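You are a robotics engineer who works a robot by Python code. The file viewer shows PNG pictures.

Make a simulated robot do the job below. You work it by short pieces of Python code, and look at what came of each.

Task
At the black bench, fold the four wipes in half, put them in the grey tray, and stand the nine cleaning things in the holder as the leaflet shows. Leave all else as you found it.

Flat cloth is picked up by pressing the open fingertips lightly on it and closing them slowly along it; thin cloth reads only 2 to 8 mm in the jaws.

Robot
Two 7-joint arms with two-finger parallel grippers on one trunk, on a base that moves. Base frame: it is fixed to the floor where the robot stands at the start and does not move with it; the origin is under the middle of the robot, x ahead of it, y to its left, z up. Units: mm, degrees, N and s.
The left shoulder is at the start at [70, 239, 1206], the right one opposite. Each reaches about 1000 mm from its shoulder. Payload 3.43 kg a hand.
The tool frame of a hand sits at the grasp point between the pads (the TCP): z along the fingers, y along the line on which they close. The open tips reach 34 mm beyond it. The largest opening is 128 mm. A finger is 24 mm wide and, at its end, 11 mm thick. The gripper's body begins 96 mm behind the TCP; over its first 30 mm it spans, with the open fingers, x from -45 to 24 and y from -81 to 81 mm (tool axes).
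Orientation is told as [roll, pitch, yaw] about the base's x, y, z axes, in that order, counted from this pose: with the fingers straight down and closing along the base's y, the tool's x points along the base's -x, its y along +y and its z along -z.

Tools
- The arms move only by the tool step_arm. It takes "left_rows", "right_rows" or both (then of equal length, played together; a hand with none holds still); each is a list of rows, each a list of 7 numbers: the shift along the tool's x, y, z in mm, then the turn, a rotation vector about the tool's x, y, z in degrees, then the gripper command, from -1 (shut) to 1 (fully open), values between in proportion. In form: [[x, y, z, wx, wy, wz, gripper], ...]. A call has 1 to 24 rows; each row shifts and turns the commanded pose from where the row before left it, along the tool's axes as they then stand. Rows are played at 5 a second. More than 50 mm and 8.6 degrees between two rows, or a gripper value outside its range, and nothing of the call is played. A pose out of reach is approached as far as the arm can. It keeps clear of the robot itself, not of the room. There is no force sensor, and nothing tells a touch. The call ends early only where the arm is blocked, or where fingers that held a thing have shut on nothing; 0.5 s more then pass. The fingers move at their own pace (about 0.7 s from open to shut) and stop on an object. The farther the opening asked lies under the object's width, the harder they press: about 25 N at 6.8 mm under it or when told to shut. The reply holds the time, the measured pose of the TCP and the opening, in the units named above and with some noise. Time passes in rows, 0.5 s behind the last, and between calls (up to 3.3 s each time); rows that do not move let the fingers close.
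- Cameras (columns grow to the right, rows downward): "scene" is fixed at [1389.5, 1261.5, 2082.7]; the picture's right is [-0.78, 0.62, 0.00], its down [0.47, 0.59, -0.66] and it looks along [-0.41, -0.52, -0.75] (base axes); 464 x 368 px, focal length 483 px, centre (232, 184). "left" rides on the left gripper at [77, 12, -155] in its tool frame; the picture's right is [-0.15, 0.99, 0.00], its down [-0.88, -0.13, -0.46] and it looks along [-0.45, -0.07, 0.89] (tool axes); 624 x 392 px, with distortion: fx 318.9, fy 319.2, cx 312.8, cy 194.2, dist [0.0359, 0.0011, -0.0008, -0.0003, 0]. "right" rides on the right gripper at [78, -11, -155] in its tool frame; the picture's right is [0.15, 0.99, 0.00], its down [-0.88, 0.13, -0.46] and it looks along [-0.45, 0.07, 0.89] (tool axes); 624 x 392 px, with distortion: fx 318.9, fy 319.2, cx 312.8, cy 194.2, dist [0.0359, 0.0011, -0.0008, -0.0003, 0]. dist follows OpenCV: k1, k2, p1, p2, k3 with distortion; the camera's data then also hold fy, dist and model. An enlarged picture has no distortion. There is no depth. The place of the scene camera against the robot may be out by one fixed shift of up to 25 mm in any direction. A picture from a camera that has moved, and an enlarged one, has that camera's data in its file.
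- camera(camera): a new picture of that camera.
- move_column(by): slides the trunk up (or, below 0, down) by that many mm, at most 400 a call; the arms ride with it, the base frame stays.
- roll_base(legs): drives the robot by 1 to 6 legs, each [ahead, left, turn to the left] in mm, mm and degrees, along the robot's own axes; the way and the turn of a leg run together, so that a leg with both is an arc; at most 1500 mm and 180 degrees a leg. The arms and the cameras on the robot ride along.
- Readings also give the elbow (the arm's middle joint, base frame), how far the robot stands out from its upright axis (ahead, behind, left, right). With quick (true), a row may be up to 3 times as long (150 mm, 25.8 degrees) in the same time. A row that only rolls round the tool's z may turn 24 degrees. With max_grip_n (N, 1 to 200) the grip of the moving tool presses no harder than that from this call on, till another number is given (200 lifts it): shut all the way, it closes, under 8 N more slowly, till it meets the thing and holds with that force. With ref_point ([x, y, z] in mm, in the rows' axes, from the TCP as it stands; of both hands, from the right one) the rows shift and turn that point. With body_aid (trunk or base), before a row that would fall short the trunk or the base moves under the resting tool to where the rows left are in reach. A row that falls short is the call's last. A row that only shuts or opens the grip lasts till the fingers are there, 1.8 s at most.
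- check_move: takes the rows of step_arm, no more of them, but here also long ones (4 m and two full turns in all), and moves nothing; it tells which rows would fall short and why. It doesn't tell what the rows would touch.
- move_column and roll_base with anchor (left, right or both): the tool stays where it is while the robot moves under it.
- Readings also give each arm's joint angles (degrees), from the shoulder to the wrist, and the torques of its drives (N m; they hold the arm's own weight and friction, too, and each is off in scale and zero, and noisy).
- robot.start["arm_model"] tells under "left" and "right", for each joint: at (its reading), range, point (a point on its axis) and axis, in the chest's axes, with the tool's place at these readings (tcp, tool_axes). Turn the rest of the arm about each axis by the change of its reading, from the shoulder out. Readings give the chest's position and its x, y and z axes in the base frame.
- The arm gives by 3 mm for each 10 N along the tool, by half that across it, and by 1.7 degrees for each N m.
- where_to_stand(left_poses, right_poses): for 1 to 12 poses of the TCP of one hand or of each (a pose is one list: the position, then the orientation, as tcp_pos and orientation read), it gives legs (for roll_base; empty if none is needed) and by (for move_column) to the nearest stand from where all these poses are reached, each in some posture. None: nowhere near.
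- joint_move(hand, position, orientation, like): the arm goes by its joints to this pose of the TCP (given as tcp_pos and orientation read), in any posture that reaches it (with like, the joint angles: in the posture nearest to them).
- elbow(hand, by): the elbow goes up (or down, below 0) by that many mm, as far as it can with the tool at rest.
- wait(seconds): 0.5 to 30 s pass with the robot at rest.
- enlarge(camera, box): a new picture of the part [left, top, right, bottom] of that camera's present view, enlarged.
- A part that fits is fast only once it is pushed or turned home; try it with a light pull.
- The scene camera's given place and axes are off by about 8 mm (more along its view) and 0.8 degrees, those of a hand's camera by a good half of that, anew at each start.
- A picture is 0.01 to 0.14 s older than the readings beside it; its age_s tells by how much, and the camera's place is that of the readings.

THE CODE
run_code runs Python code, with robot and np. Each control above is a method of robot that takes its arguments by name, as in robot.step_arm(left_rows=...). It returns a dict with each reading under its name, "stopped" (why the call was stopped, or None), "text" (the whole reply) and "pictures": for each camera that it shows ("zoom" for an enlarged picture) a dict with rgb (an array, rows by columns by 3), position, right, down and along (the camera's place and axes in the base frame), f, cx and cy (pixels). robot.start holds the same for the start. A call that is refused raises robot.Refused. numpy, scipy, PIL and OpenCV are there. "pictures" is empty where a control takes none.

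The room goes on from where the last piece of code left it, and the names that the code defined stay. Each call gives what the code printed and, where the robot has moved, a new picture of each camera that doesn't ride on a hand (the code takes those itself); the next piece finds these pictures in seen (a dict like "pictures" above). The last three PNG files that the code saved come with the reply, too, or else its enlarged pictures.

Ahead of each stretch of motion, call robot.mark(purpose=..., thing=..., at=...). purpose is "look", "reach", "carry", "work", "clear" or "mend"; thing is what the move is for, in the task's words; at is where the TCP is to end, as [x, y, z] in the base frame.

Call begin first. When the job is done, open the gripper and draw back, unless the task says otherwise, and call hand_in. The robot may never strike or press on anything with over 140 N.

Request:
begin()

```text
The code runs in /workdir/runs/start0.
time: 0.0
left_tcp_pos: [399.4, 190.3, 1086.8]
left_orientation: [0.0, -0.1, 0.1]
left_gripper_width: 128.0
left_joint angles: [107.4, 46.3, -86.8, 137.5, 109.5, -91.7, 91.9]
left_joint torques: [19.99, -0.63, 7.7, -0.56, 0.11, 0.12, -0.01]
left_elbow: [374.0, 527.0, 1303.0]
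right_tcp_pos: [422.2, -131.3, 1097.2]
right_orientation: [0.0, 0.1, 0.0]
right_gripper_width: 128.0
right_joint angles: [102.5, 36.2, -80.6, 130.9, -71.4, 95.8, -83.5]
right_joint torques: [20.9, -1.9, 7.59, -2.87, -0.07, 0.16, -0.11]
right_elbow: [425.0, -467.0, 1290.0]
trunk travel left (down, up): [-686.0, 254.0]
robot x, y, heading: [1.9, 3.6, -0.1]
stands out: [510.0, 300.0, 600.0, 540.0]
chest position: [4.4, 0.3, 1205.8]
chest axes: [[1.0, 0.0, -0.0037], [0.0, 1.0, -0.0003], [0.0037, 0.0003, 1.0]]
at 0 s; pictures: scene
```

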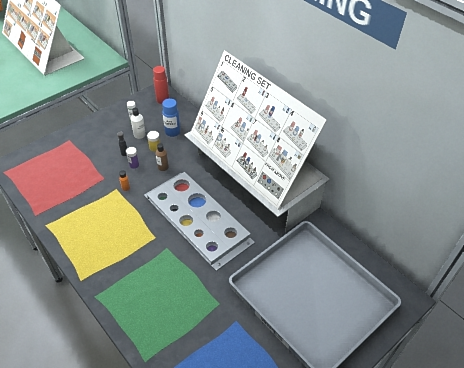

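```python
import json
from PIL import Image
print({k:v for k,v in robot.start.items() if k not in ('pictures','text')})
print(robot.start['pictures']['scene'].keys())
p=robot.start['pictures']['scene']
print({k:v for k,v in p.items() if k!='rgb'})
def save(p,name,scale=1):
    im=Image.fromarray(np.asarray(p['rgb']).astype(np.uint8))
    if scale!=1: im=im.resize((int(im.width*scale),int(im.height*scale)),Image.LANCZOS)
    im.save(name)
r=robot.enlarge(camera='scene',box=[180,40,340,220]); z1=r['pictures']['zoom']; print(z1['rgb'].shape,{k:v for k,v in z1.items() if k!='rgb'})
save(z1,'z1.png')
l=robot.camera(camera='left')['pictures']['left']; rr=robot.camera(camera='right')['pictures']['right']
save(l,'l.png');save(rr,'r.png')
print({k:v for k,v in l.items() if k!='rgb'})
```

```text
{'stopped': None, 'time': 0.0, 'left_tcp_pos': [399.4, 190.3, 1086.8], 'left_orientation': [0.0, -0.1, 0.1], 'left_gripper_width': 128.0, 'left_joint angles': [107.4, 46.3, -86.8, 137.5, 109.5, -91.7, 91.9], 'left_joint torques': [19.99, -0.63, 7.7, -0.56, 0.11, 0.12, -0.01], 'left_elbow': [374.0, 527.0, 1303.0], 'right_tcp_pos': [422.2, -131.3, 1097.2], 'right_orientation': [0.0, 0.1, 0.0], 'right_gripper_width': 128.0, 'right_joint angles': [102.5, 36.2, -80.6, 130.9, -71.4, 95.8, -83.5], 'right_joint torques': [20.9, -1.9, 7.59, -2.87, -0.07, 0.16, -0.11], 'right_elbow': [425.0, -467.0, 1290.0], 'trunk travel left (down, up)': [-686.0, 254.0], 'robot x, y, heading': [1.9, 3.6, -0.1], 'stands out': [510.0, 300.0, 600.0, 540.0], 'chest position': [4.4, 0.3, 1205.8], 'chest axes': [[1.0, 0.0, -0.0037], [0.0, 1.0, -0.0003], [0.0037, 0.0003, 1.0]], 'arm_model': {'left': {'at': [107.42, 46.34, -86.77, 137.5, 109.54, -91.75, 91.85], 'range': [[-66.0, 170.0], [-23.0, 147.0], [-147.0, 147.0],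 [2.0, 144.0], [-164.0, 164.0], [-115.0, 115.0], [-172.0, 172.0]], 'point': [[65.5, 163.0, 0.6], [65.5, 239.1, 0.7], [150.1, 332.1, 27.6], [369.3, 526.5, 99.2], [396.6, 418.3, 113.6], [389.4, 189.6, 120.4], [389.8, 189.6, 65.4]], 'axis': [[0.0, -1.0, -0.0003], [-0.3028, -0.0003, 0.953], [-0.6579, -0.7234, -0.2093], [0.3413, -0.0387, -0.9392], [0.0315, 0.9991, -0.0297], [-0.9995, 0.0313, -0.0084], [-0.0084, -0.0005, 1.0]], 'slides': [False, False, False, False, False, False, False], 'tcp': [391.3, 189.7, -115.6], 'tool_axes': [[-1.0, -0.0011, -0.0084], [-0.0011, 1.0, 0.0005], [0.0084, 0.0005, -1.0]]}, 'right': {'at': [102.53, 36.24, -80.58, 130.95, -71.39, 95.84, -83.5], 'range': [[-66.0, 170.0], [-23.0, 147.0], [-147.0, 147.0], [2.0, 144.0], [-164.0, 164.0], [-115.0, 115.0], [-172.0, 172.0]], 'point': [[65.5, -163.6, 0.6], [65.5, -239.8, 0.5], [166.6, -315.8, 23.4], [419.9, -467.1, 86.1], [438.5, -358.2, 107.6], [412.7, -132.0, 130.8], [413.0, -131.9, 75.8]], 'axis': [[0.0, -1.0, -0.0003], [0.2206, 0.0003, -0.9754], [0.7866, -0.5913, 0.1777], [-0.312, -0.1323, 0.9408], [-0.1131, 0.9884, 0.1015], [-0.9936, -0.1131, -0.0062], [0.0061, 0.0005, -1.0]], 'slides': [False, False, False, False, False, False, False], 'tcp': [414.1, -131.8, -105.2], 'tool_axes': [[-1.0, 0.0001, -0.0061], [0.0001, 1.0, 0.0005], [0.0061, 0.0005, -1.0]]}}}
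dict_keys(['position', 'right', 'down', 'along', 'f', 'cx', 'cy', 'age_s', 'rgb'])
{'position': array([1389.5, 1261.5, 2082.7]), 'right': array([-0.7845,  0.6202,  0.    ]), 'down': array([ 0.4675,  0.5914, -0.6571]), 'along': array([-0.4075, -0.5155, -0.7538]), 'f': 483.0, 'cx': 232.0, 'cy': 184.0, 'age_s': 0.038}
(368, 464, 3) {'position': array([1389.5, 1261.5, 2082.7]), 'right': array([-0.7845,  0.6202,  0.    ]), 'down': array([ 0.4675,  0.5914, -0.6571]), 'along': array([-0.4075, -0.5155, -0.7538]), 'f': 987.4, 'cx': 174.8, 'cy': 294.4, 'age_s': 0.038}
{'position': array([ 321.7,  201.8, 1242.2]), 'right': array([0.1476, 0.9891, 0.    ]), 'down': array([ 0.8798, -0.1313,  0.4568]), 'along': array([ 0.4518, -0.0673, -0.8896]), 'f': 318.9, 'cx': 312.8, 'cy': 194.2, 'fy': 319.2, 'dist': array([ 0.0359,  0.0011, -0.0008, -0.0003,  0.    ]), 'model': 'radial', 'age_s': 0.039}
at 0 s; pictures: z1.png, l.png, r.png
```

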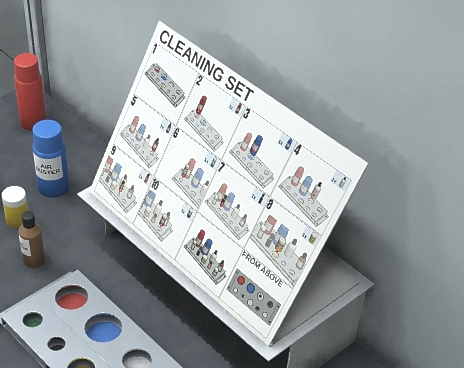

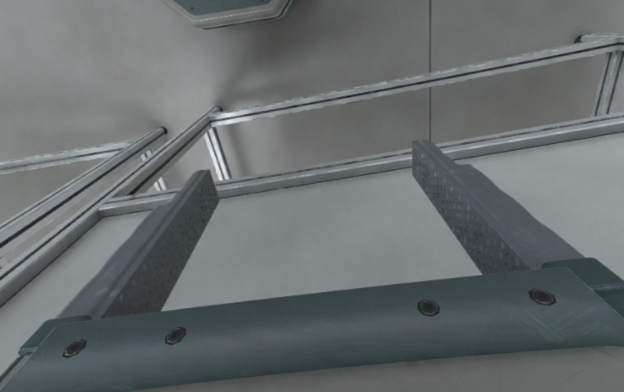

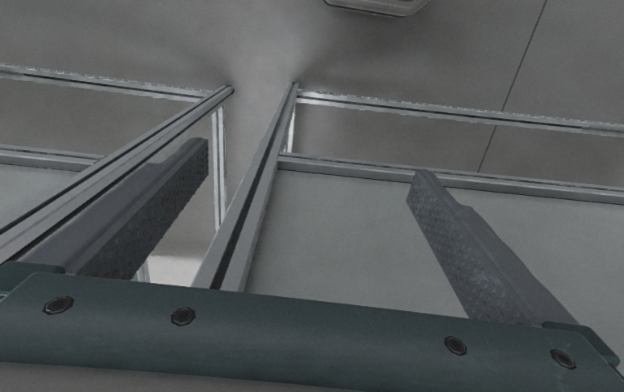

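```python
import cv2
from scipy.spatial.transform import Rotation as Rot
np.set_printoptions(precision=1,suppress=True,linewidth=160)
def zoom(cam,box):
    return robot.enlarge(camera=cam,box=[int(b) for b in box])['pictures']['zoom']
def mosaic(cam,box,k=4,W=464,H=368):
    # enlarged mosaic; returns pinhole picture dict
    l,t,r,b=box; w=W//k; h=H//k
    base=robot.camera(camera=cam)['pictures'][cam]
    out=np.zeros((int((b-t)*k),int((r-l)*k),3),np.uint8)
    F=base['f']*k; CX=(base['cx']-l)*k; CY=(base['cy']-t)*k
    for y in range(t,b,h-2):
        for x in range(l,r,w-2):
            xx=min(x,W-w); yy=min(y,H-h)
            z=zoom(cam,[xx,yy,xx+w,yy+h])
            s=F/z['f']
            M=np.array([[s,0,CX-s*z['cx']],[0,s,CY-s*z['cy']]])
            im=cv2.warpAffine(np.asarray(z['rgb']).astype(np.uint8),M,(out.shape[1],out.shape[0]),flags=cv2.INTER_LINEAR)
            m=cv2.warpAffine(np.ones(z['rgb'].shape[:2],np.uint8)*255,M,(out.shape[1],out.shape[0]))>250
            out[m]=im[m]
    d={kk:base[kk] for kk in ('position','right','down','along')}
    d.update(rgb=out,f=F,cx=CX,cy=CY)
    return d
S0=mosaic('scene',[0,0,464,368],k=3)
save(S0,'s0.png')
L0=mosaic('scene',[185,45,335,215],k=6)
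save(L0,'leaf.png')
B0=mosaic('scene',[105,55,265,275],k=5)
save(B0,'bot.png')
```

```text
at 0 s; pictures: s0.png, leaf.png, bot.png
```

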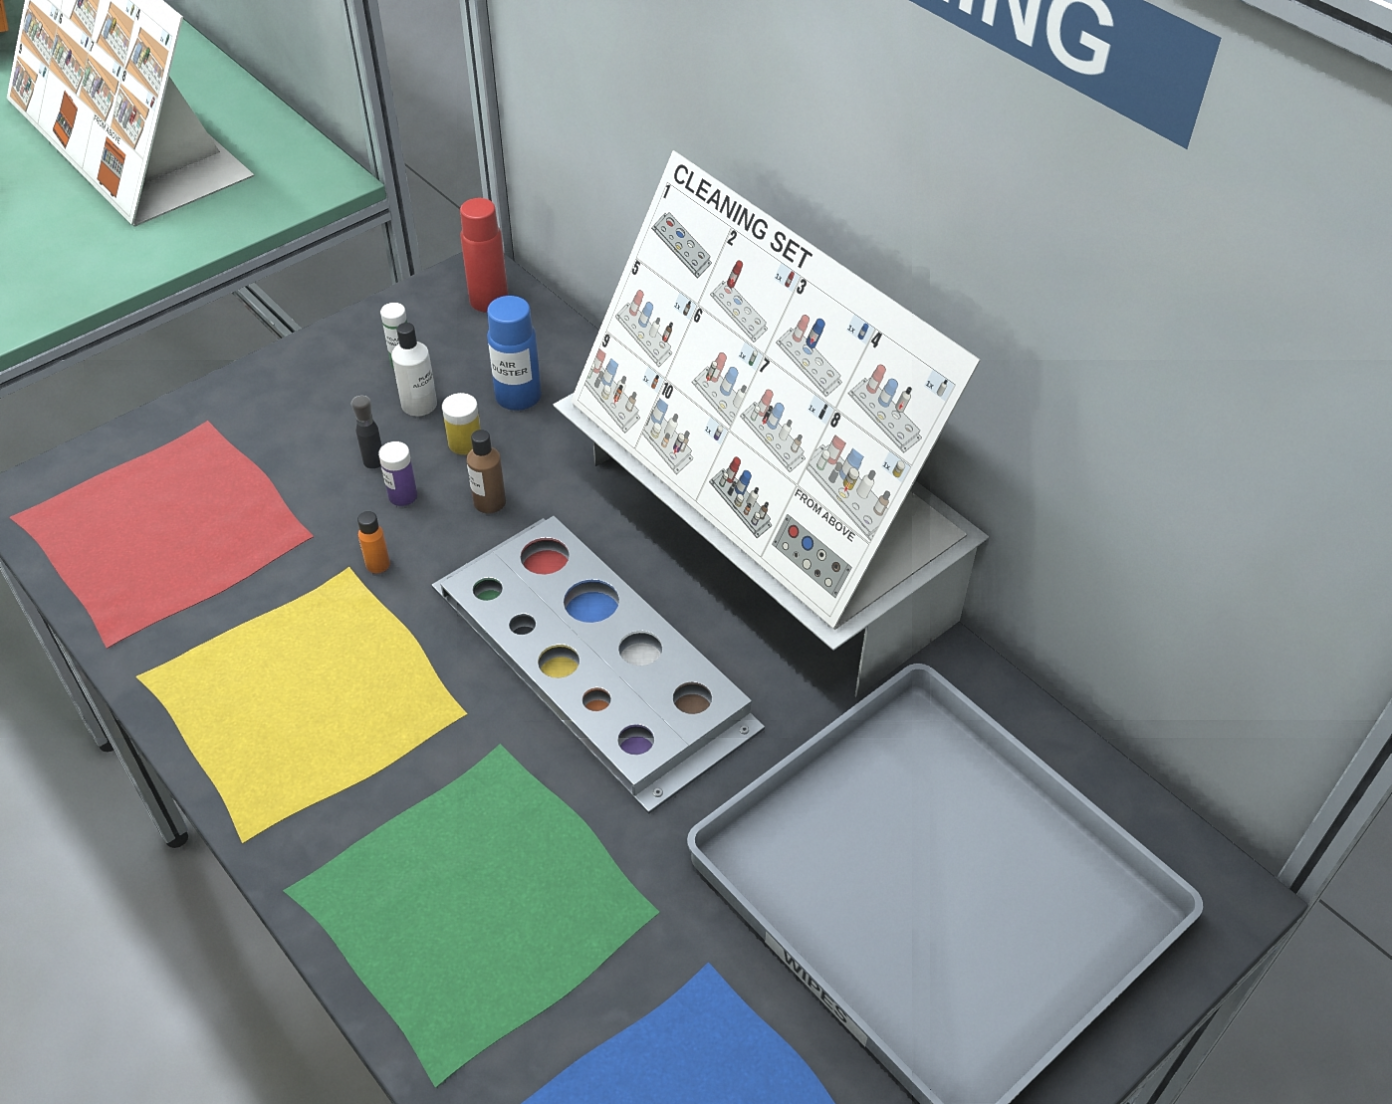

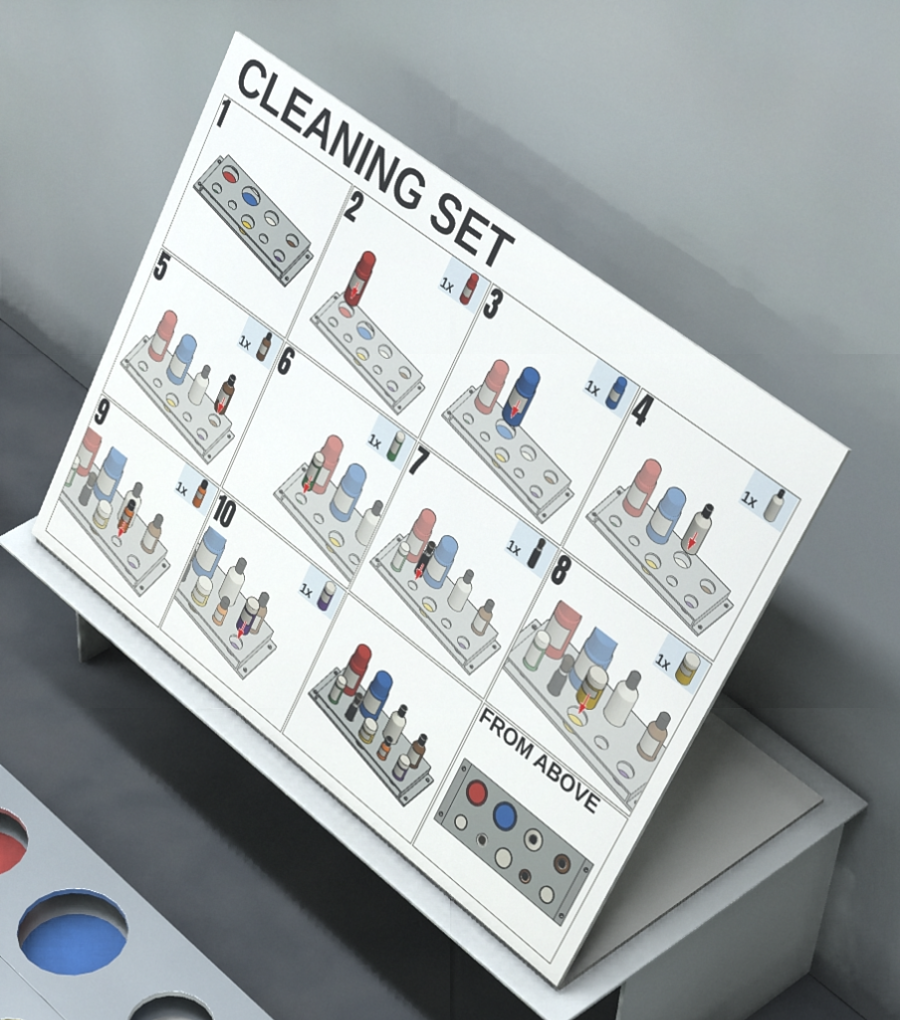

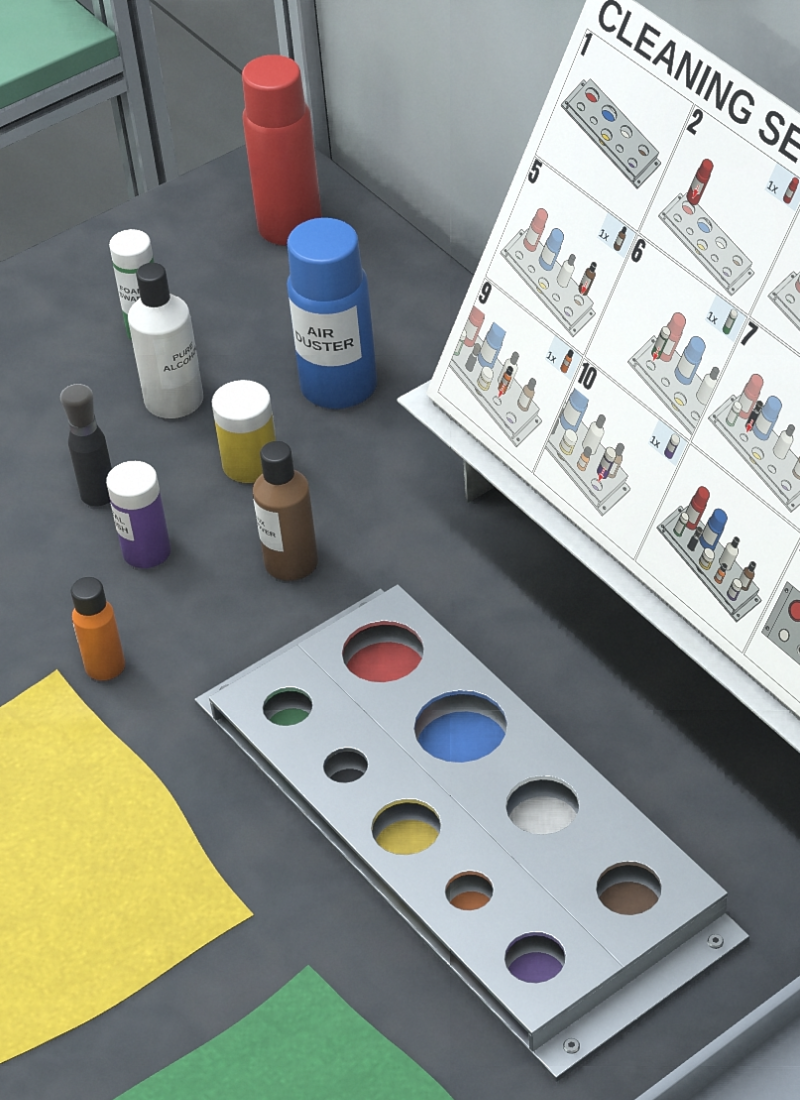

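```python
src=np.float32([[237,31],[850,449],[560,985],[35,538]]); dst=np.float32([[0,0],[1400,0],[1400,1000],[0,1000]])
Image.fromarray(cv2.warpPerspective(L0['rgb'],cv2.getPerspectiveTransform(src,dst),(1400,1000),flags=cv2.INTER_CUBIC)).save('leafr.png')
def ray(p,u,v):
    if 'dist' in p and p.get('dist') is not None:
        K=np.array([[p['f'],0,p['cx']],[0,p.get('fy',p['f']),p['cy']],[0,0,1]])
        x,y=cv2.undistortPoints(np.array([[[u,v]]],float),K,np.array(p['dist'],float))[0,0]
    else:
        x=(u-p['cx'])/p['f']; y=(v-p['cy'])/p.get('fy',p['f'])
    d=np.array(p['along'])+x*np.array(p['right'])+y*np.array(p['down'])
    return d/np.linalg.norm(d)
def onz(p,u,v,z):
    d=ray(p,u,v); o=np.array(p['position'],float); return o+d*(z-o[2])/d[2]
def proj(p,P):
    P=np.atleast_2d(np.array(P,float))-np.array(p['position'],float)
    z=P@np.array(p['along']); x=P@np.array(p['right'])/z; y=P@np.array(p['down'])/z
    if 'dist' in p and p.get('dist') is not None:
        k1,k2,p1,p2,k3=p['dist']; r2=x*x+y*y; f=1+k1*r2+k2*r2*r2+k3*r2**3
        x,y=x*f+2*p1*x*y+p2*(r2+2*x*x), y*f+p1*(r2+2*y*y)+2*p2*x*y
    return np.c_[p['cx']+p['f']*x,p['cy']+p.get('fy',p['f'])*y]
print('foot',onz(S0,177,842,0),onz(S0,105,747,0))
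for z in (750,800,850,900):
    print(z,[onz(S0,u,v,z)[:2] for u,v in [(1308,905),(500,252),(0,550),(392,1103),(1100,1103),(0,470),(387,183),(0,360)]])
for name,p,pts in (('l',l,[(218,108),(163,130),(581,38),(430,20),(430,130),(205,28),(278,17)]),('r',rr,[(232,88),(296,85),(400,15),(327,3)])):
    print(name,[onz(p,u,v,0)[:2] for u,v in pts])
a=np.vstack([np.asarray(l['rgb'])[::-1,::-1],np.asarray(rr['rgb'])[::-1,::-1]]).astype(np.uint8)
Image.fromarray(a).resize((936,1176),Image.LANCZOS).save('lr.png')
```

```text
foot [1312.  -195.4    0. ] [1328.6 -442.     0. ]
750 [array([ 478.1, 1101.9]), array([ 530.5, -295.7]), array([1334.1, -179.8]), array([1303. ,  702.8]), array([ 794. , 1105.2]), array([1283.2, -313.4]), array([ 573.1, -552.7]), array([1204.4, -521. ])]
800 [array([ 512.3, 1107.8]), array([ 562.7, -237.3]), array([1336.1, -125.7]), array([1306.3,  723.8]), array([ 816.4, 1111.1]), array([1287.2, -254.3]), array([ 603.7, -484.7]), array([1211.3, -454.1])]
850 [array([ 546.5, 1113.8]), array([ 595. , -178.9]), array([1338.2,  -71.6]), array([1309.5,  744.8]), array([ 838.7, 1117. ]), array([1291.2, -195.3]), array([ 634.4, -416.6]), array([1218.2, -387.3])]
900 [array([ 580.7, 1119.8]), array([ 627.2, -120.5]), array([1340.3,  -17.5]), array([1312.7,  765.7]), array([ 861.1, 1122.8]), array([1295.2, -136.2]), array([ 665. , -348.5]), array([1225.2, -320.4])]
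l [array([ 533.1, -196.1]), array([ 585.4, -433.2]), array([ 496.8, 1101. ]), array([357.7, 597.1]), array([739.6, 607.3]), array([ 268. , -162.3]), array([271.2,  90.8])]
r [array([ 579.9, -413.8]), array([ 533.8, -177.9]), array([261.1, 144.8]), array([ 261.7, -106. ])]
at 0 s; pictures: leafr.png, lr.png
```

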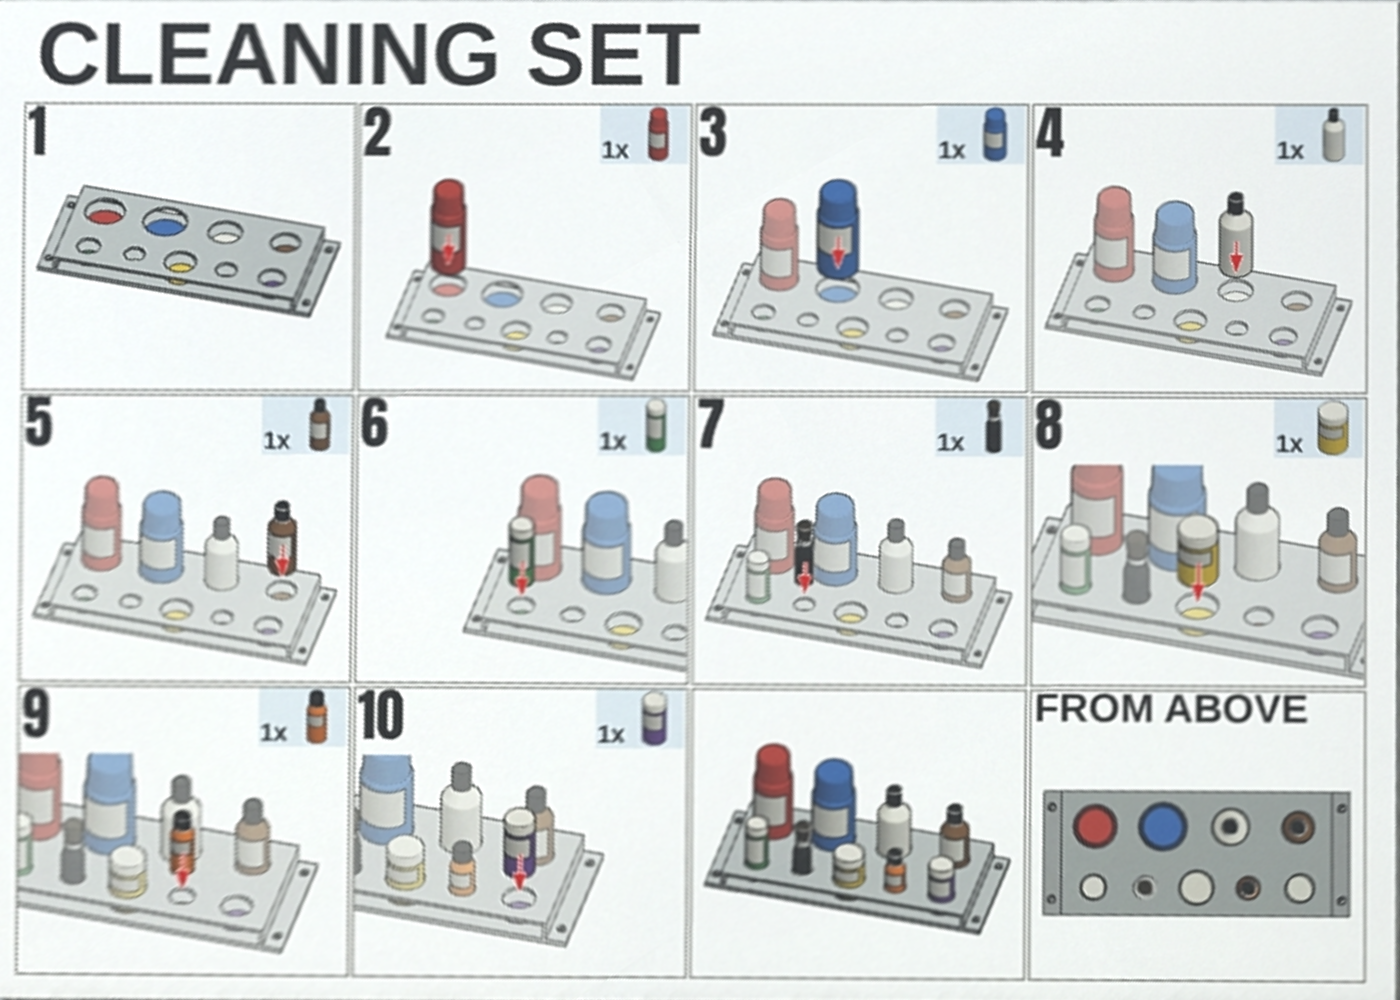

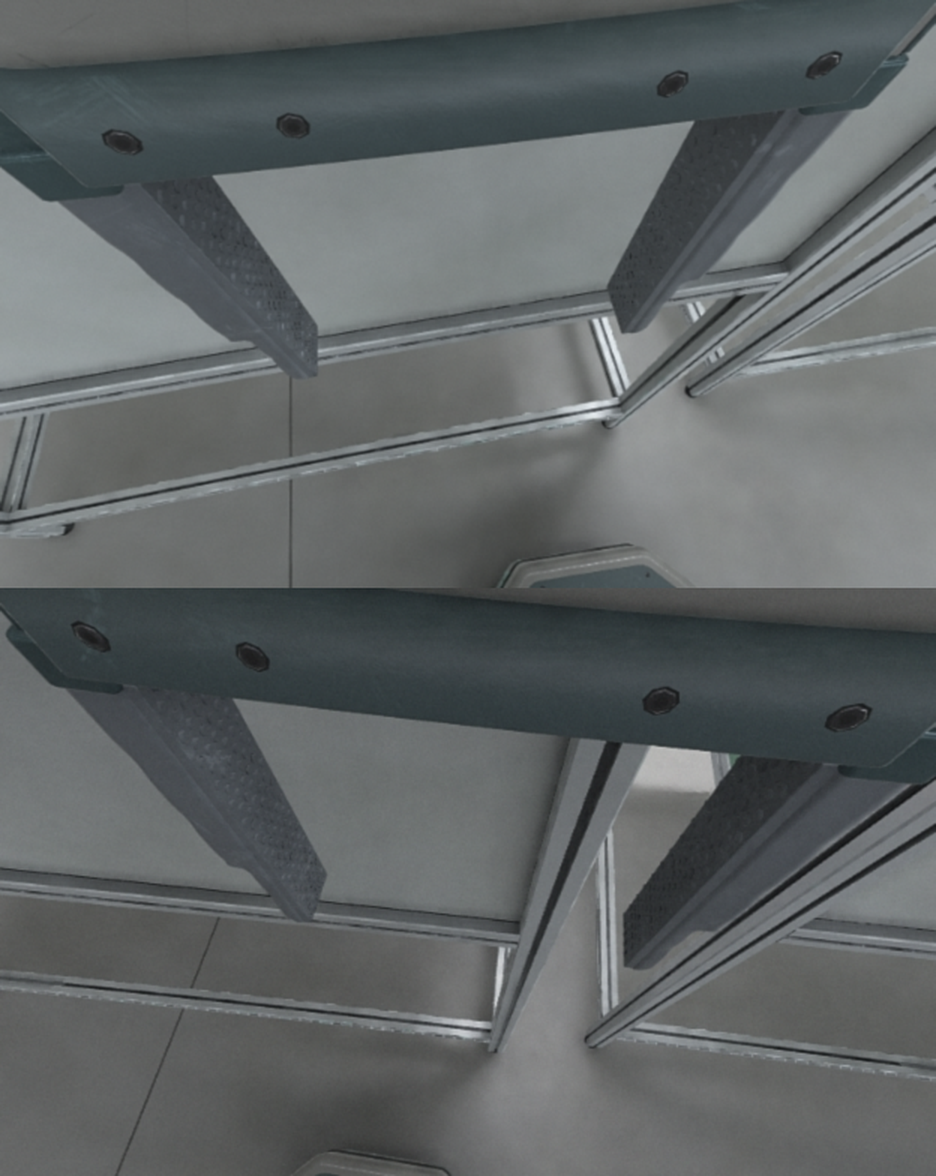

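```python
R0=np.diag([-1.,1,-1])
def Rof(o): return Rot.from_euler('xyz',o,degrees=True).as_matrix()@R0
def ori(R): return Rot.from_matrix(R@R0.T).as_euler('xyz',degrees=True)
def RR(yaw,pitch=0,roll=0): return Rof([roll,pitch,yaw])
st=dict(robot.start)
CMD={}
def sync(h,g=None):
    CMD[h]=[np.array(st[h+'_tcp_pos'],float),Rof(st[h+'_orientation']),CMD[h][2] if (g is None and h in CMD) else (1.0 if g is None else g)]
for h in ('left','right'): sync(h)
def upd(r,show=True):
    global last
    last=r
    for k,v in r.items():
        if k not in('pictures','text'): st[k]=v
    if r.get('stopped'): print('STOPPED:',r['stopped'])
    return r
def show(*hs):
    for h in hs or ('left','right'):
        print(h,'t',st['time'],st[h+'_tcp_pos'],st[h+'_orientation'],'w',st[h+'_gripper_width'],'q',st[h+'_joint angles'],'elb',st[h+'_elbow'])
def G(w): return float(np.clip(w/64.-1,-1,1))
def rows_from(p,R,poses):
    rows=[]
    for (q,Q,g) in poses:
        d=R.T@(np.array(q)-p); w=Rot.from_matrix(R.T@Q).as_rotvec(degrees=True)
        rows.append([*map(float,d),*map(float,w),float(np.clip(g,-1,1))]); p=np.array(q,float);R=Q
    return rows
def slerp(A,B,t): return A@Rot.from_rotvec(t*Rot.from_matrix(A.T@B).as_rotvec()).as_matrix()
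def ang(A,B): return np.degrees(Rot.from_matrix(A.T@B).magnitude())
def line(a,b,v=45,w=8,n=None,ease=True):
    # poses from a to b (each p,R,g)
    L=np.linalg.norm(np.array(b[0])-a[0]); A=ang(a[1],b[1])
    k=max(L/v,A/w,1e-6)
    if n is None: n=int(np.ceil(k+(1 if (ease and k>1.5) else 0)))
    s=np.ones(n)
    if ease and n>2: s[0]=s[-1]=0.5
    ts=np.cumsum(s)/s.sum()
    return [(a[0]+t*(np.array(b[0],float)-a[0]),slerp(a[1],b[1],t),a[2]+t*(b[2]-a[2])) for t in ts]
def check(h,poses):
    rows=rows_from(CMD[h][0],CMD[h][1],poses)
    return robot.check_move(**{h+'_rows':rows})['text']
def play(left=None,right=None,**kw):
    P={h:list(x) for h,x in (('left',left),('right',right)) if x}
    n=max(len(x) for x in P.values())
    for h in P: P[h]+= [P[h][-1]]*(n-len(P[h]))
    for i in range(0,n,24):
        a={h+'_rows':rows_from(CMD[h][0],CMD[h][1],P[h][i:i+24]) for h in P}
        r=upd(robot.step_arm(**a,**kw))
        for h in P:
            e=P[h][min(i+23,n-1)]; CMD[h]=[np.array(e[0],float),e[1],e[2]]
        if r.get('stopped'):
            print(r['text'])
            for h in P: sync(h)
            return r
    return r
def cam(h): return robot.camera(camera=h)['pictures'][h]
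def saveh(p,name,scale=2):
    im=Image.fromarray(np.asarray(p['rgb'])[::-1,::-1].astype(np.uint8)); im.resize((int(im.width*scale),int(im.height*scale)),Image.LANCZOS).save(name)
tg=(np.array([375.,270,1102]),RR(97,-20),1.0)
ps=line(CMD['left'],tg)
print(len(ps),check('left',ps))
```

```text
14 every row is in reach
at 0 s; pictures: scene
```

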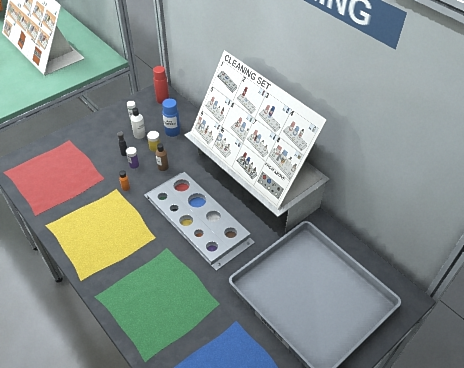

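```python
robot.mark(purpose='look',thing='way round to the black bench',at=[375,270,1102])
play(left=ps); show()
l1=cam('left'); saveh(l1,'l.png')
def topview(p,z,x0,x1,y0,y1,s,name=None,grid=None):
    # plan view: picture up = +x, picture left = +y
    xs=np.arange(x1,x0,-s); ys=np.arange(y1,y0,-s)
    X,Y=np.meshgrid(xs,ys,indexing='ij'); P=np.c_[X.ravel(),Y.ravel(),np.full(X.size,z)]
    uv=proj(p,P); dz=(P-p['position'])@np.array(p['along']); uv[dz<=0]=-1
    im=cv2.remap(np.asarray(p['rgb']).astype(np.uint8),uv[:,0].reshape(X.shape).astype(np.float32),uv[:,1].reshape(X.shape).astype(np.float32),cv2.INTER_CUBIC)
    if grid:
        im=im.copy()
        for x in np.arange(np.ceil(x0/grid)*grid,x1,grid):
            r_=int(round((x1-x)/s)); cv2.line(im,(0,r_),(im.shape[1],r_),(255,0,255),1); cv2.putText(im,'x%d'%x,(2,r_-2),0,0.4,(255,255,0),1)
        for y in np.arange(np.ceil(y0/grid)*grid,y1,grid):
            c=int(round((y1-y)/s)); cv2.line(im,(c,0),(c,im.shape[0]),(255,0,255),1); cv2.putText(im,'y%d'%y,(c+2,12),0,0.4,(255,255,0),1)
    if name: Image.fromarray(im).save(name)
    return im
topview(l1,0,-1500,2500,0,3500,4,'top.png',500);
```

```text
left t 4.5 [374.2, 269.5, 1103.2] [0.0, -20.2, 96.9] w 128.0 q [150.4, 31.5, -139.7, 139.7, 118.5, -71.7, 172.7] elb [277.0, 445.0, 1521.0]
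right t 4.5 [421.9, -131.4, 1097.5] [0.0, 0.1, 0.0] w 128.0 q [102.5, 36.2, -80.6, 130.9, -71.3, 95.9, -83.5] elb [425.0, -467.0, 1290.0]
at 4 s; pictures: scene, l.png, top.png
```

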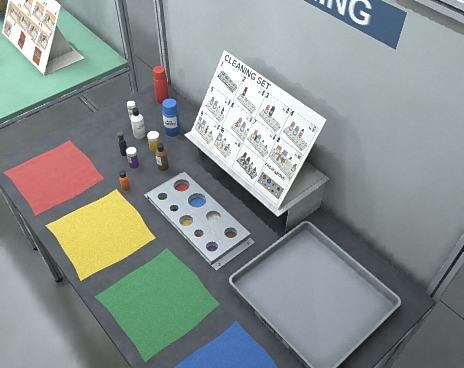

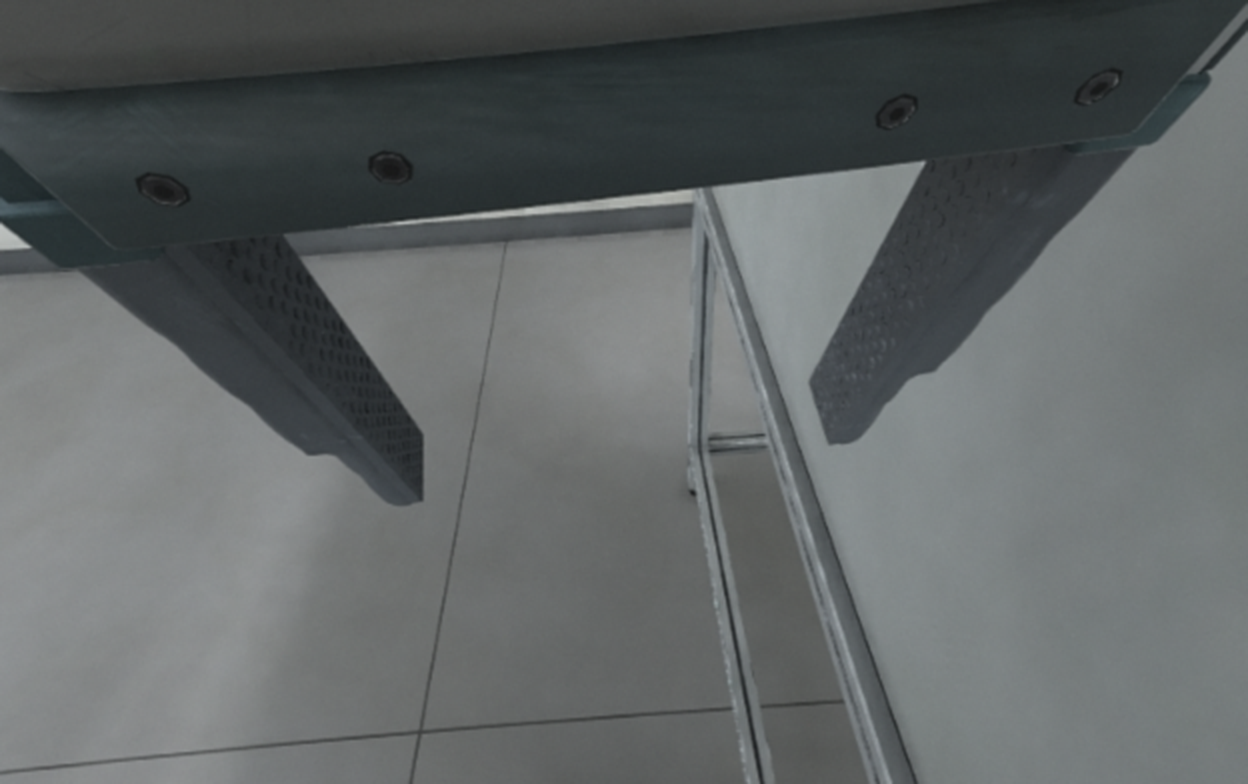

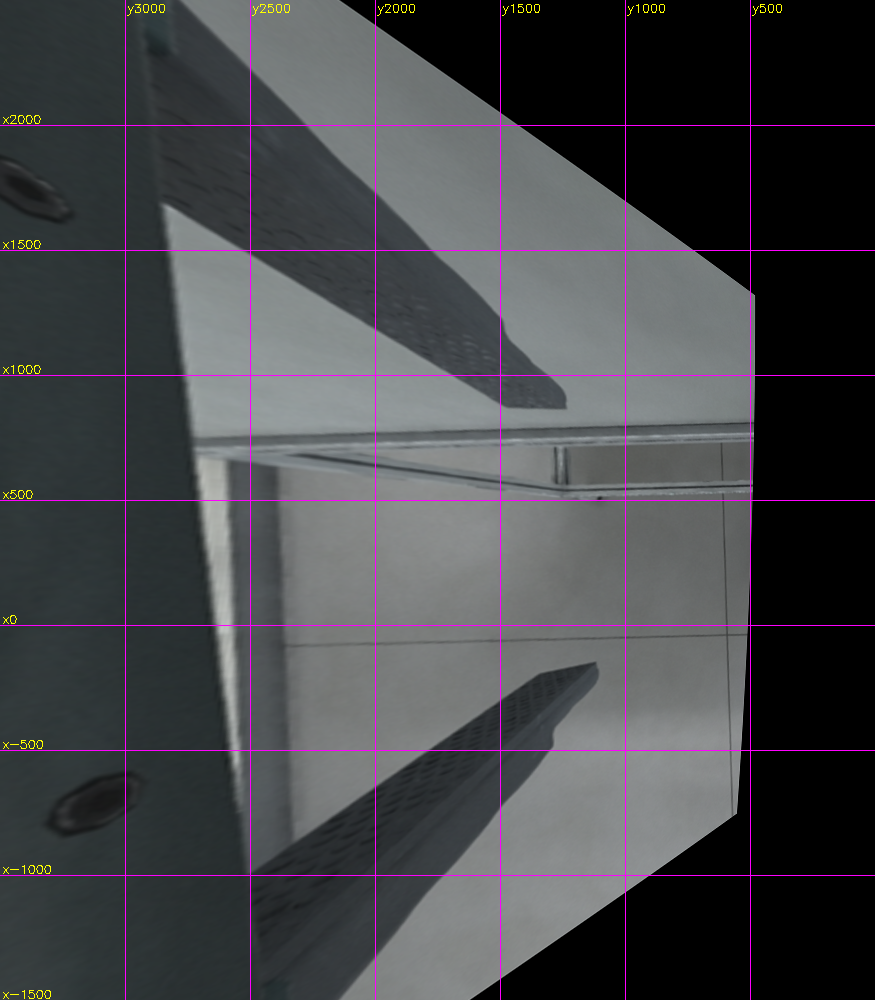

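```python
def base(legs,**kw):
    r=upd(robot.roll_base(legs=legs,**kw))
    for h in ('left','right'): sync(h)
    print(st['robot x, y, heading'],st['stands out'],'t',st['time'])
    return r
robot.mark(purpose='reach',thing='black bench',at=[470,1520,1102])
base([[-190,500,0],[0,620,0],[0,545,-45]])
show()
l2=cam('left'); saveh(l2,'l.png')
topview(l2,0,-500,4000,0,3500,4,'top.png',500);
```

```text
[5.4, 1600.1, -45.7] [510.0, 300.0, 530.0, 540.0] t 13.5
left t 13.5 [456.0, 1521.7, 1103.4] [0.0, -20.2, 51.5] w 128.0 q [150.4, 31.5, -139.7, 139.8, 118.5, -71.7, 172.7] elb [514.0, 1715.0, 1521.0]
right t 13.5 [204.4, 1205.6, 1097.4] [0.0, 0.1, -45.4] w 128.0 q [102.5, 36.2, -80.6, 130.9, -71.3, 95.9, -83.6] elb [-31.0, 969.0, 1290.0]
at 13 s; pictures: scene, l.png, top.png
```

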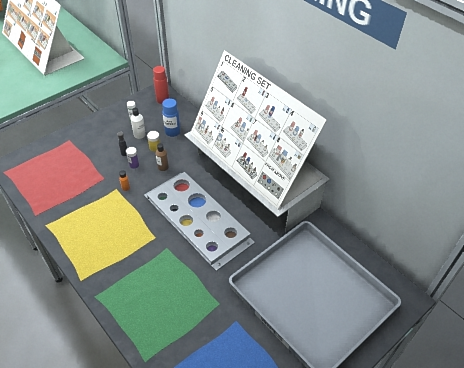

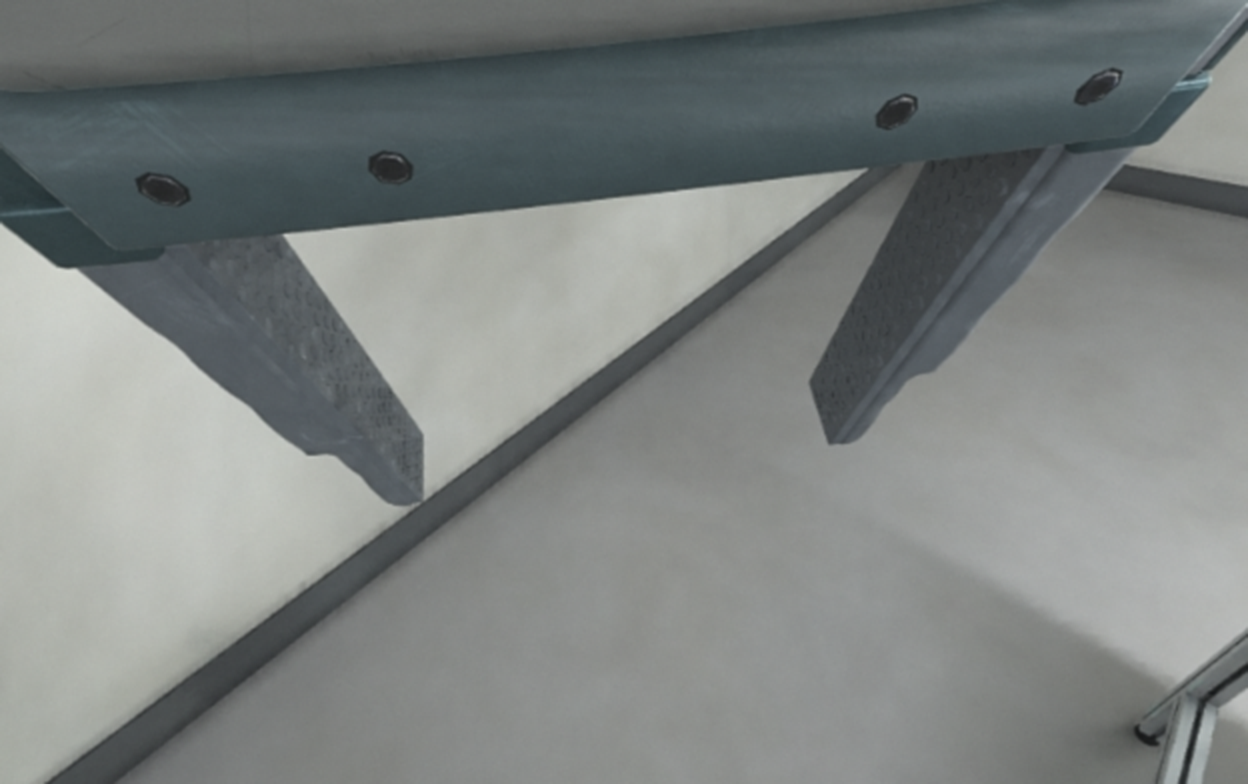

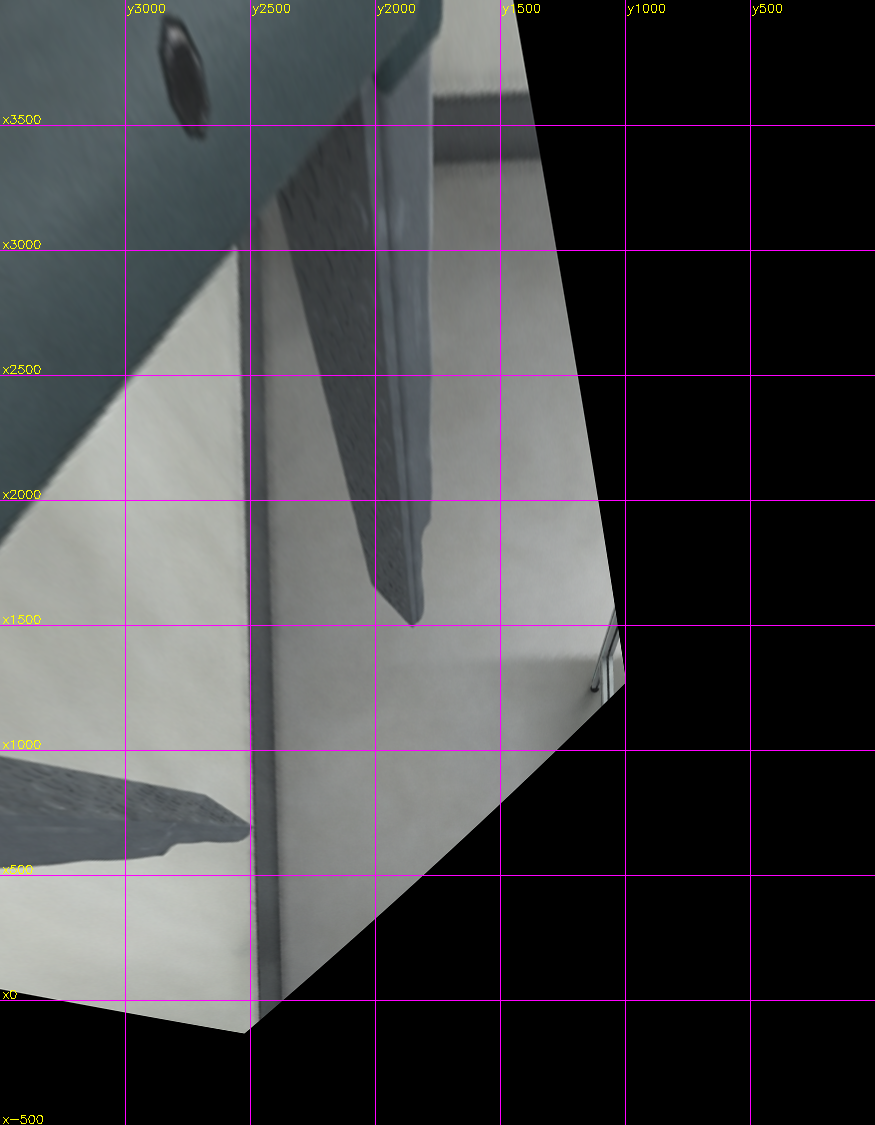

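```python
robot.mark(purpose='reach',thing='black bench',at=[1620,1160,1102])
base([[0,515,-42.7],[0,780,0],[0,500,-45]])
show()
l3=cam('left'); saveh(l3,'l.png'); r3=cam('right'); saveh(r3,'r.png')
topview(l3,0,500,4000,-1500,2000,4,'top.png',500);
```

```text
[1694.2, 1638.9, -134.3] [510.0, 300.0, 530.0, 540.0] t 22.9
left t 22.9 [1623.5, 1185.3, 1103.4] [0.0, -20.3, -37.5] w 128.0 q [150.4, 31.5, -139.7, 139.8, 118.5, -71.7, 172.7] elb [1818.0, 1131.0, 1521.0]
right t 22.9 [1303.1, 1431.4, 1097.2] [0.0, 0.1, -134.4] w 128.0 q [102.5, 36.2, -80.6, 130.9, -71.3, 95.9, -83.6] elb [1062.0, 1663.0, 1290.0]
at 23 s; pictures: scene, l.png, r.png, top.png
```

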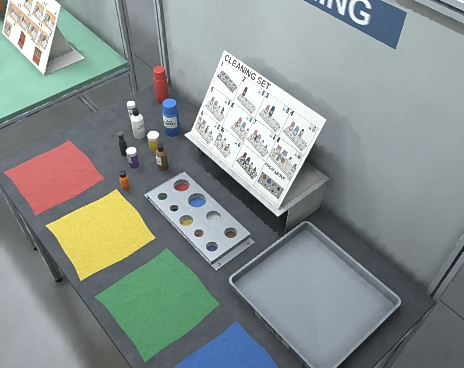

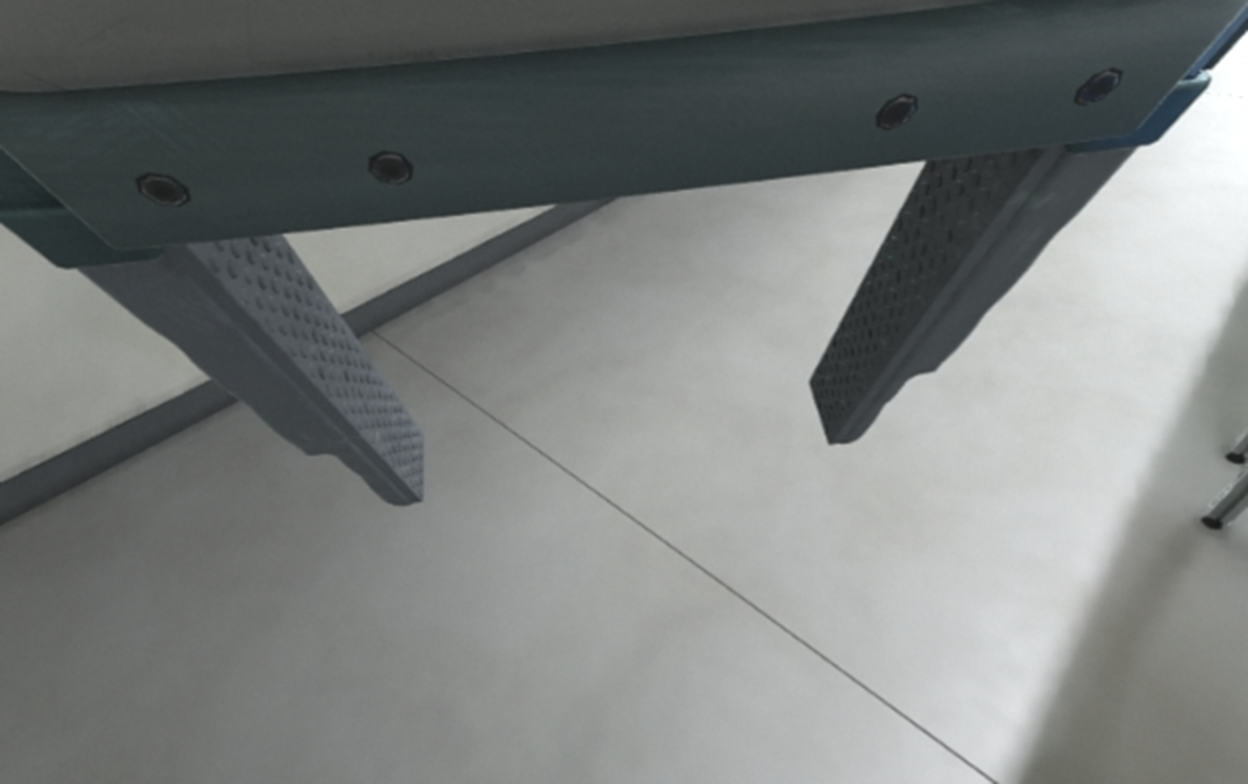

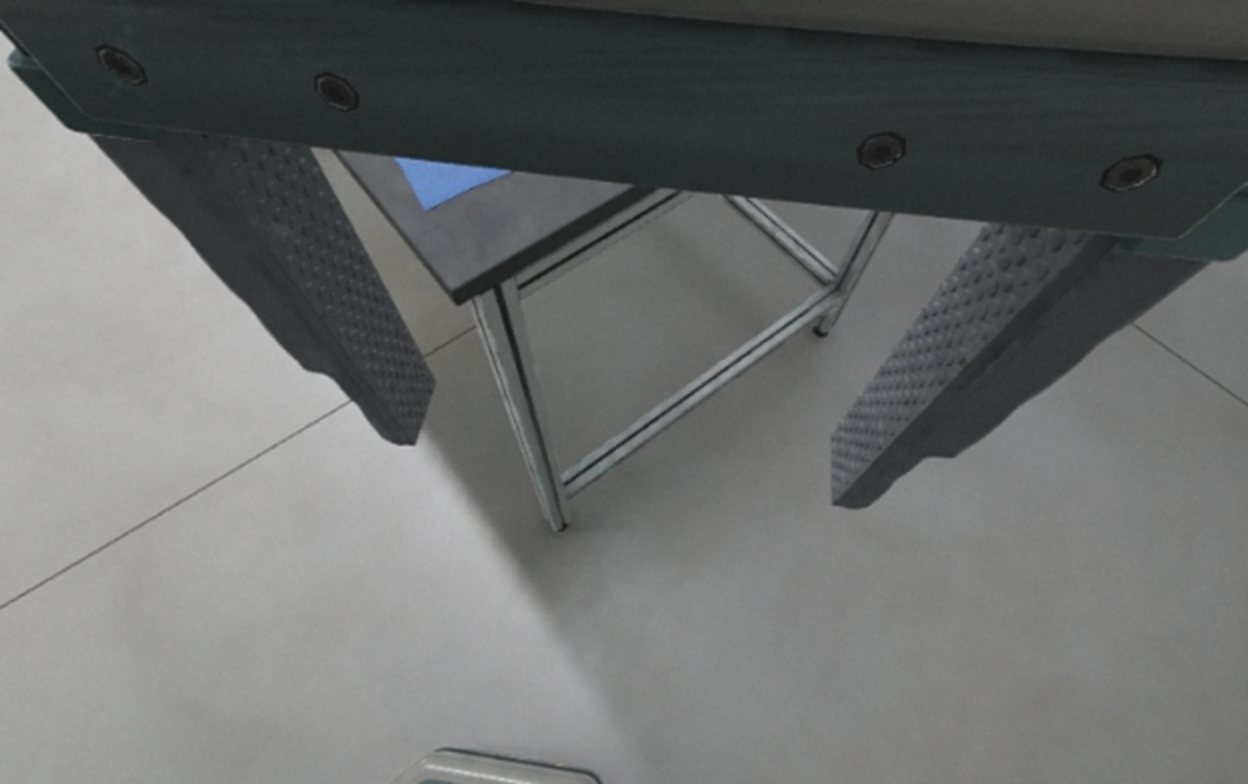

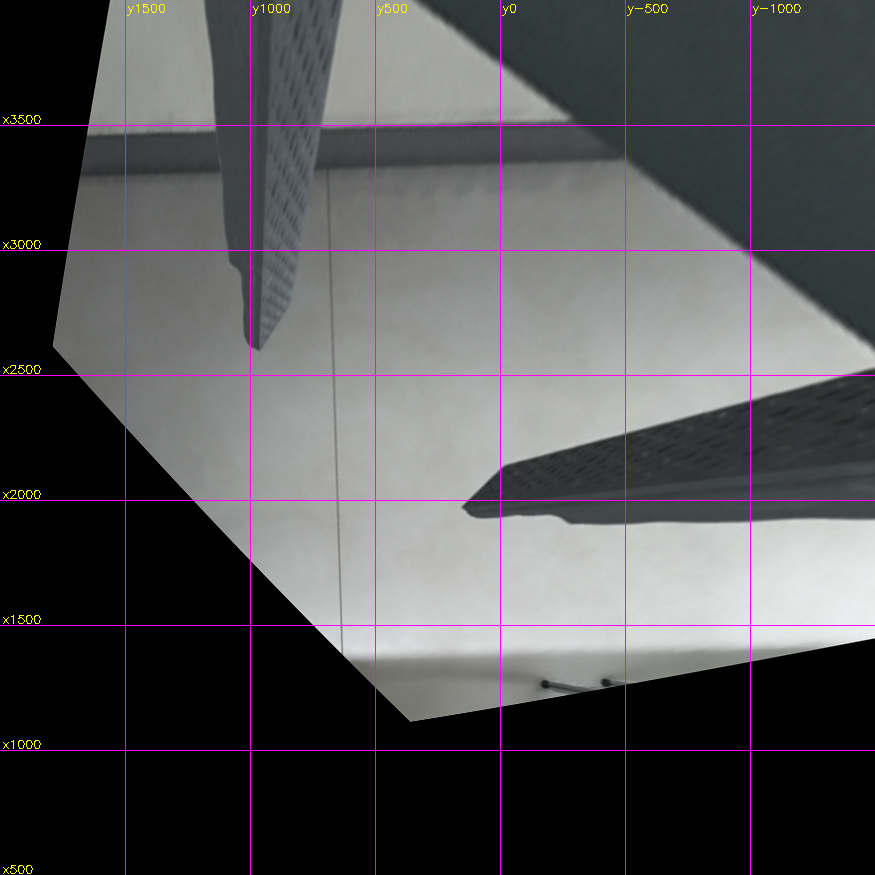

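```python
def hp(u,v,s=2): return (623.5-(u+0.5)/s+0.0, 391.5-(v+0.5)/s+0.0)
print('feet',onz(r3,*hp(560,527),0),onz(r3,*hp(821,333),0),onz(l3,*hp(1212,522),0),onz(l3,*hp(1235,458),0))
for z in (780,800,820,840,860): print(z,onz(r3,*hp(452,293),z),onz(r3,*hp(335,152),z),onz(r3,*hp(635,186),z),onz(r3,*hp(427,210),z))
print('base front',[onz(r3,*hp(u,v),z) for z in (150,250) for u,v in((445,748),(595,770))])
topview(S0,820,450,1400,-300,1200,1.1,'top.png',100);
```

```text
feet [1246.8 1146.5    0. ] [ 508.1 1122.6    0. ] [1264.1 -181.5    0. ] [1270.9 -421.2    0. ]
780 [1270.3 1127.2  780. ] [1279.7  904.5  780. ] [1059.3 1120.7  780. ] [1241.3 1027.1  780. ]
800 [1273.6 1142.8  800. ] [1282.6  929.5  800. ] [1071.5 1136.5  800. ] [1245.9 1046.9  800. ]
820 [1276.9 1158.3  820. ] [1285.5  954.5  820. ] [1083.8 1152.3  820. ] [1250.4 1066.7  820. ]
840 [1280.2 1173.9  840. ] [1288.5  979.4  840. ] [1096.  1168.1  840. ] [1254.9 1086.4  840. ]
860 [1283.5 1189.4  860. ] [1291.4 1004.4  860. ] [1108.2 1184.   860. ] [1259.5 1106.2  860. ]
base front [array([1581.9, 1364.9,  150. ]), array([1416.9, 1521. ,  150. ]), array([1560.7, 1376.7,  250. ]), array([1410.7, 1518.6,  250. ])]
at 23 s; pictures: top.png
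```

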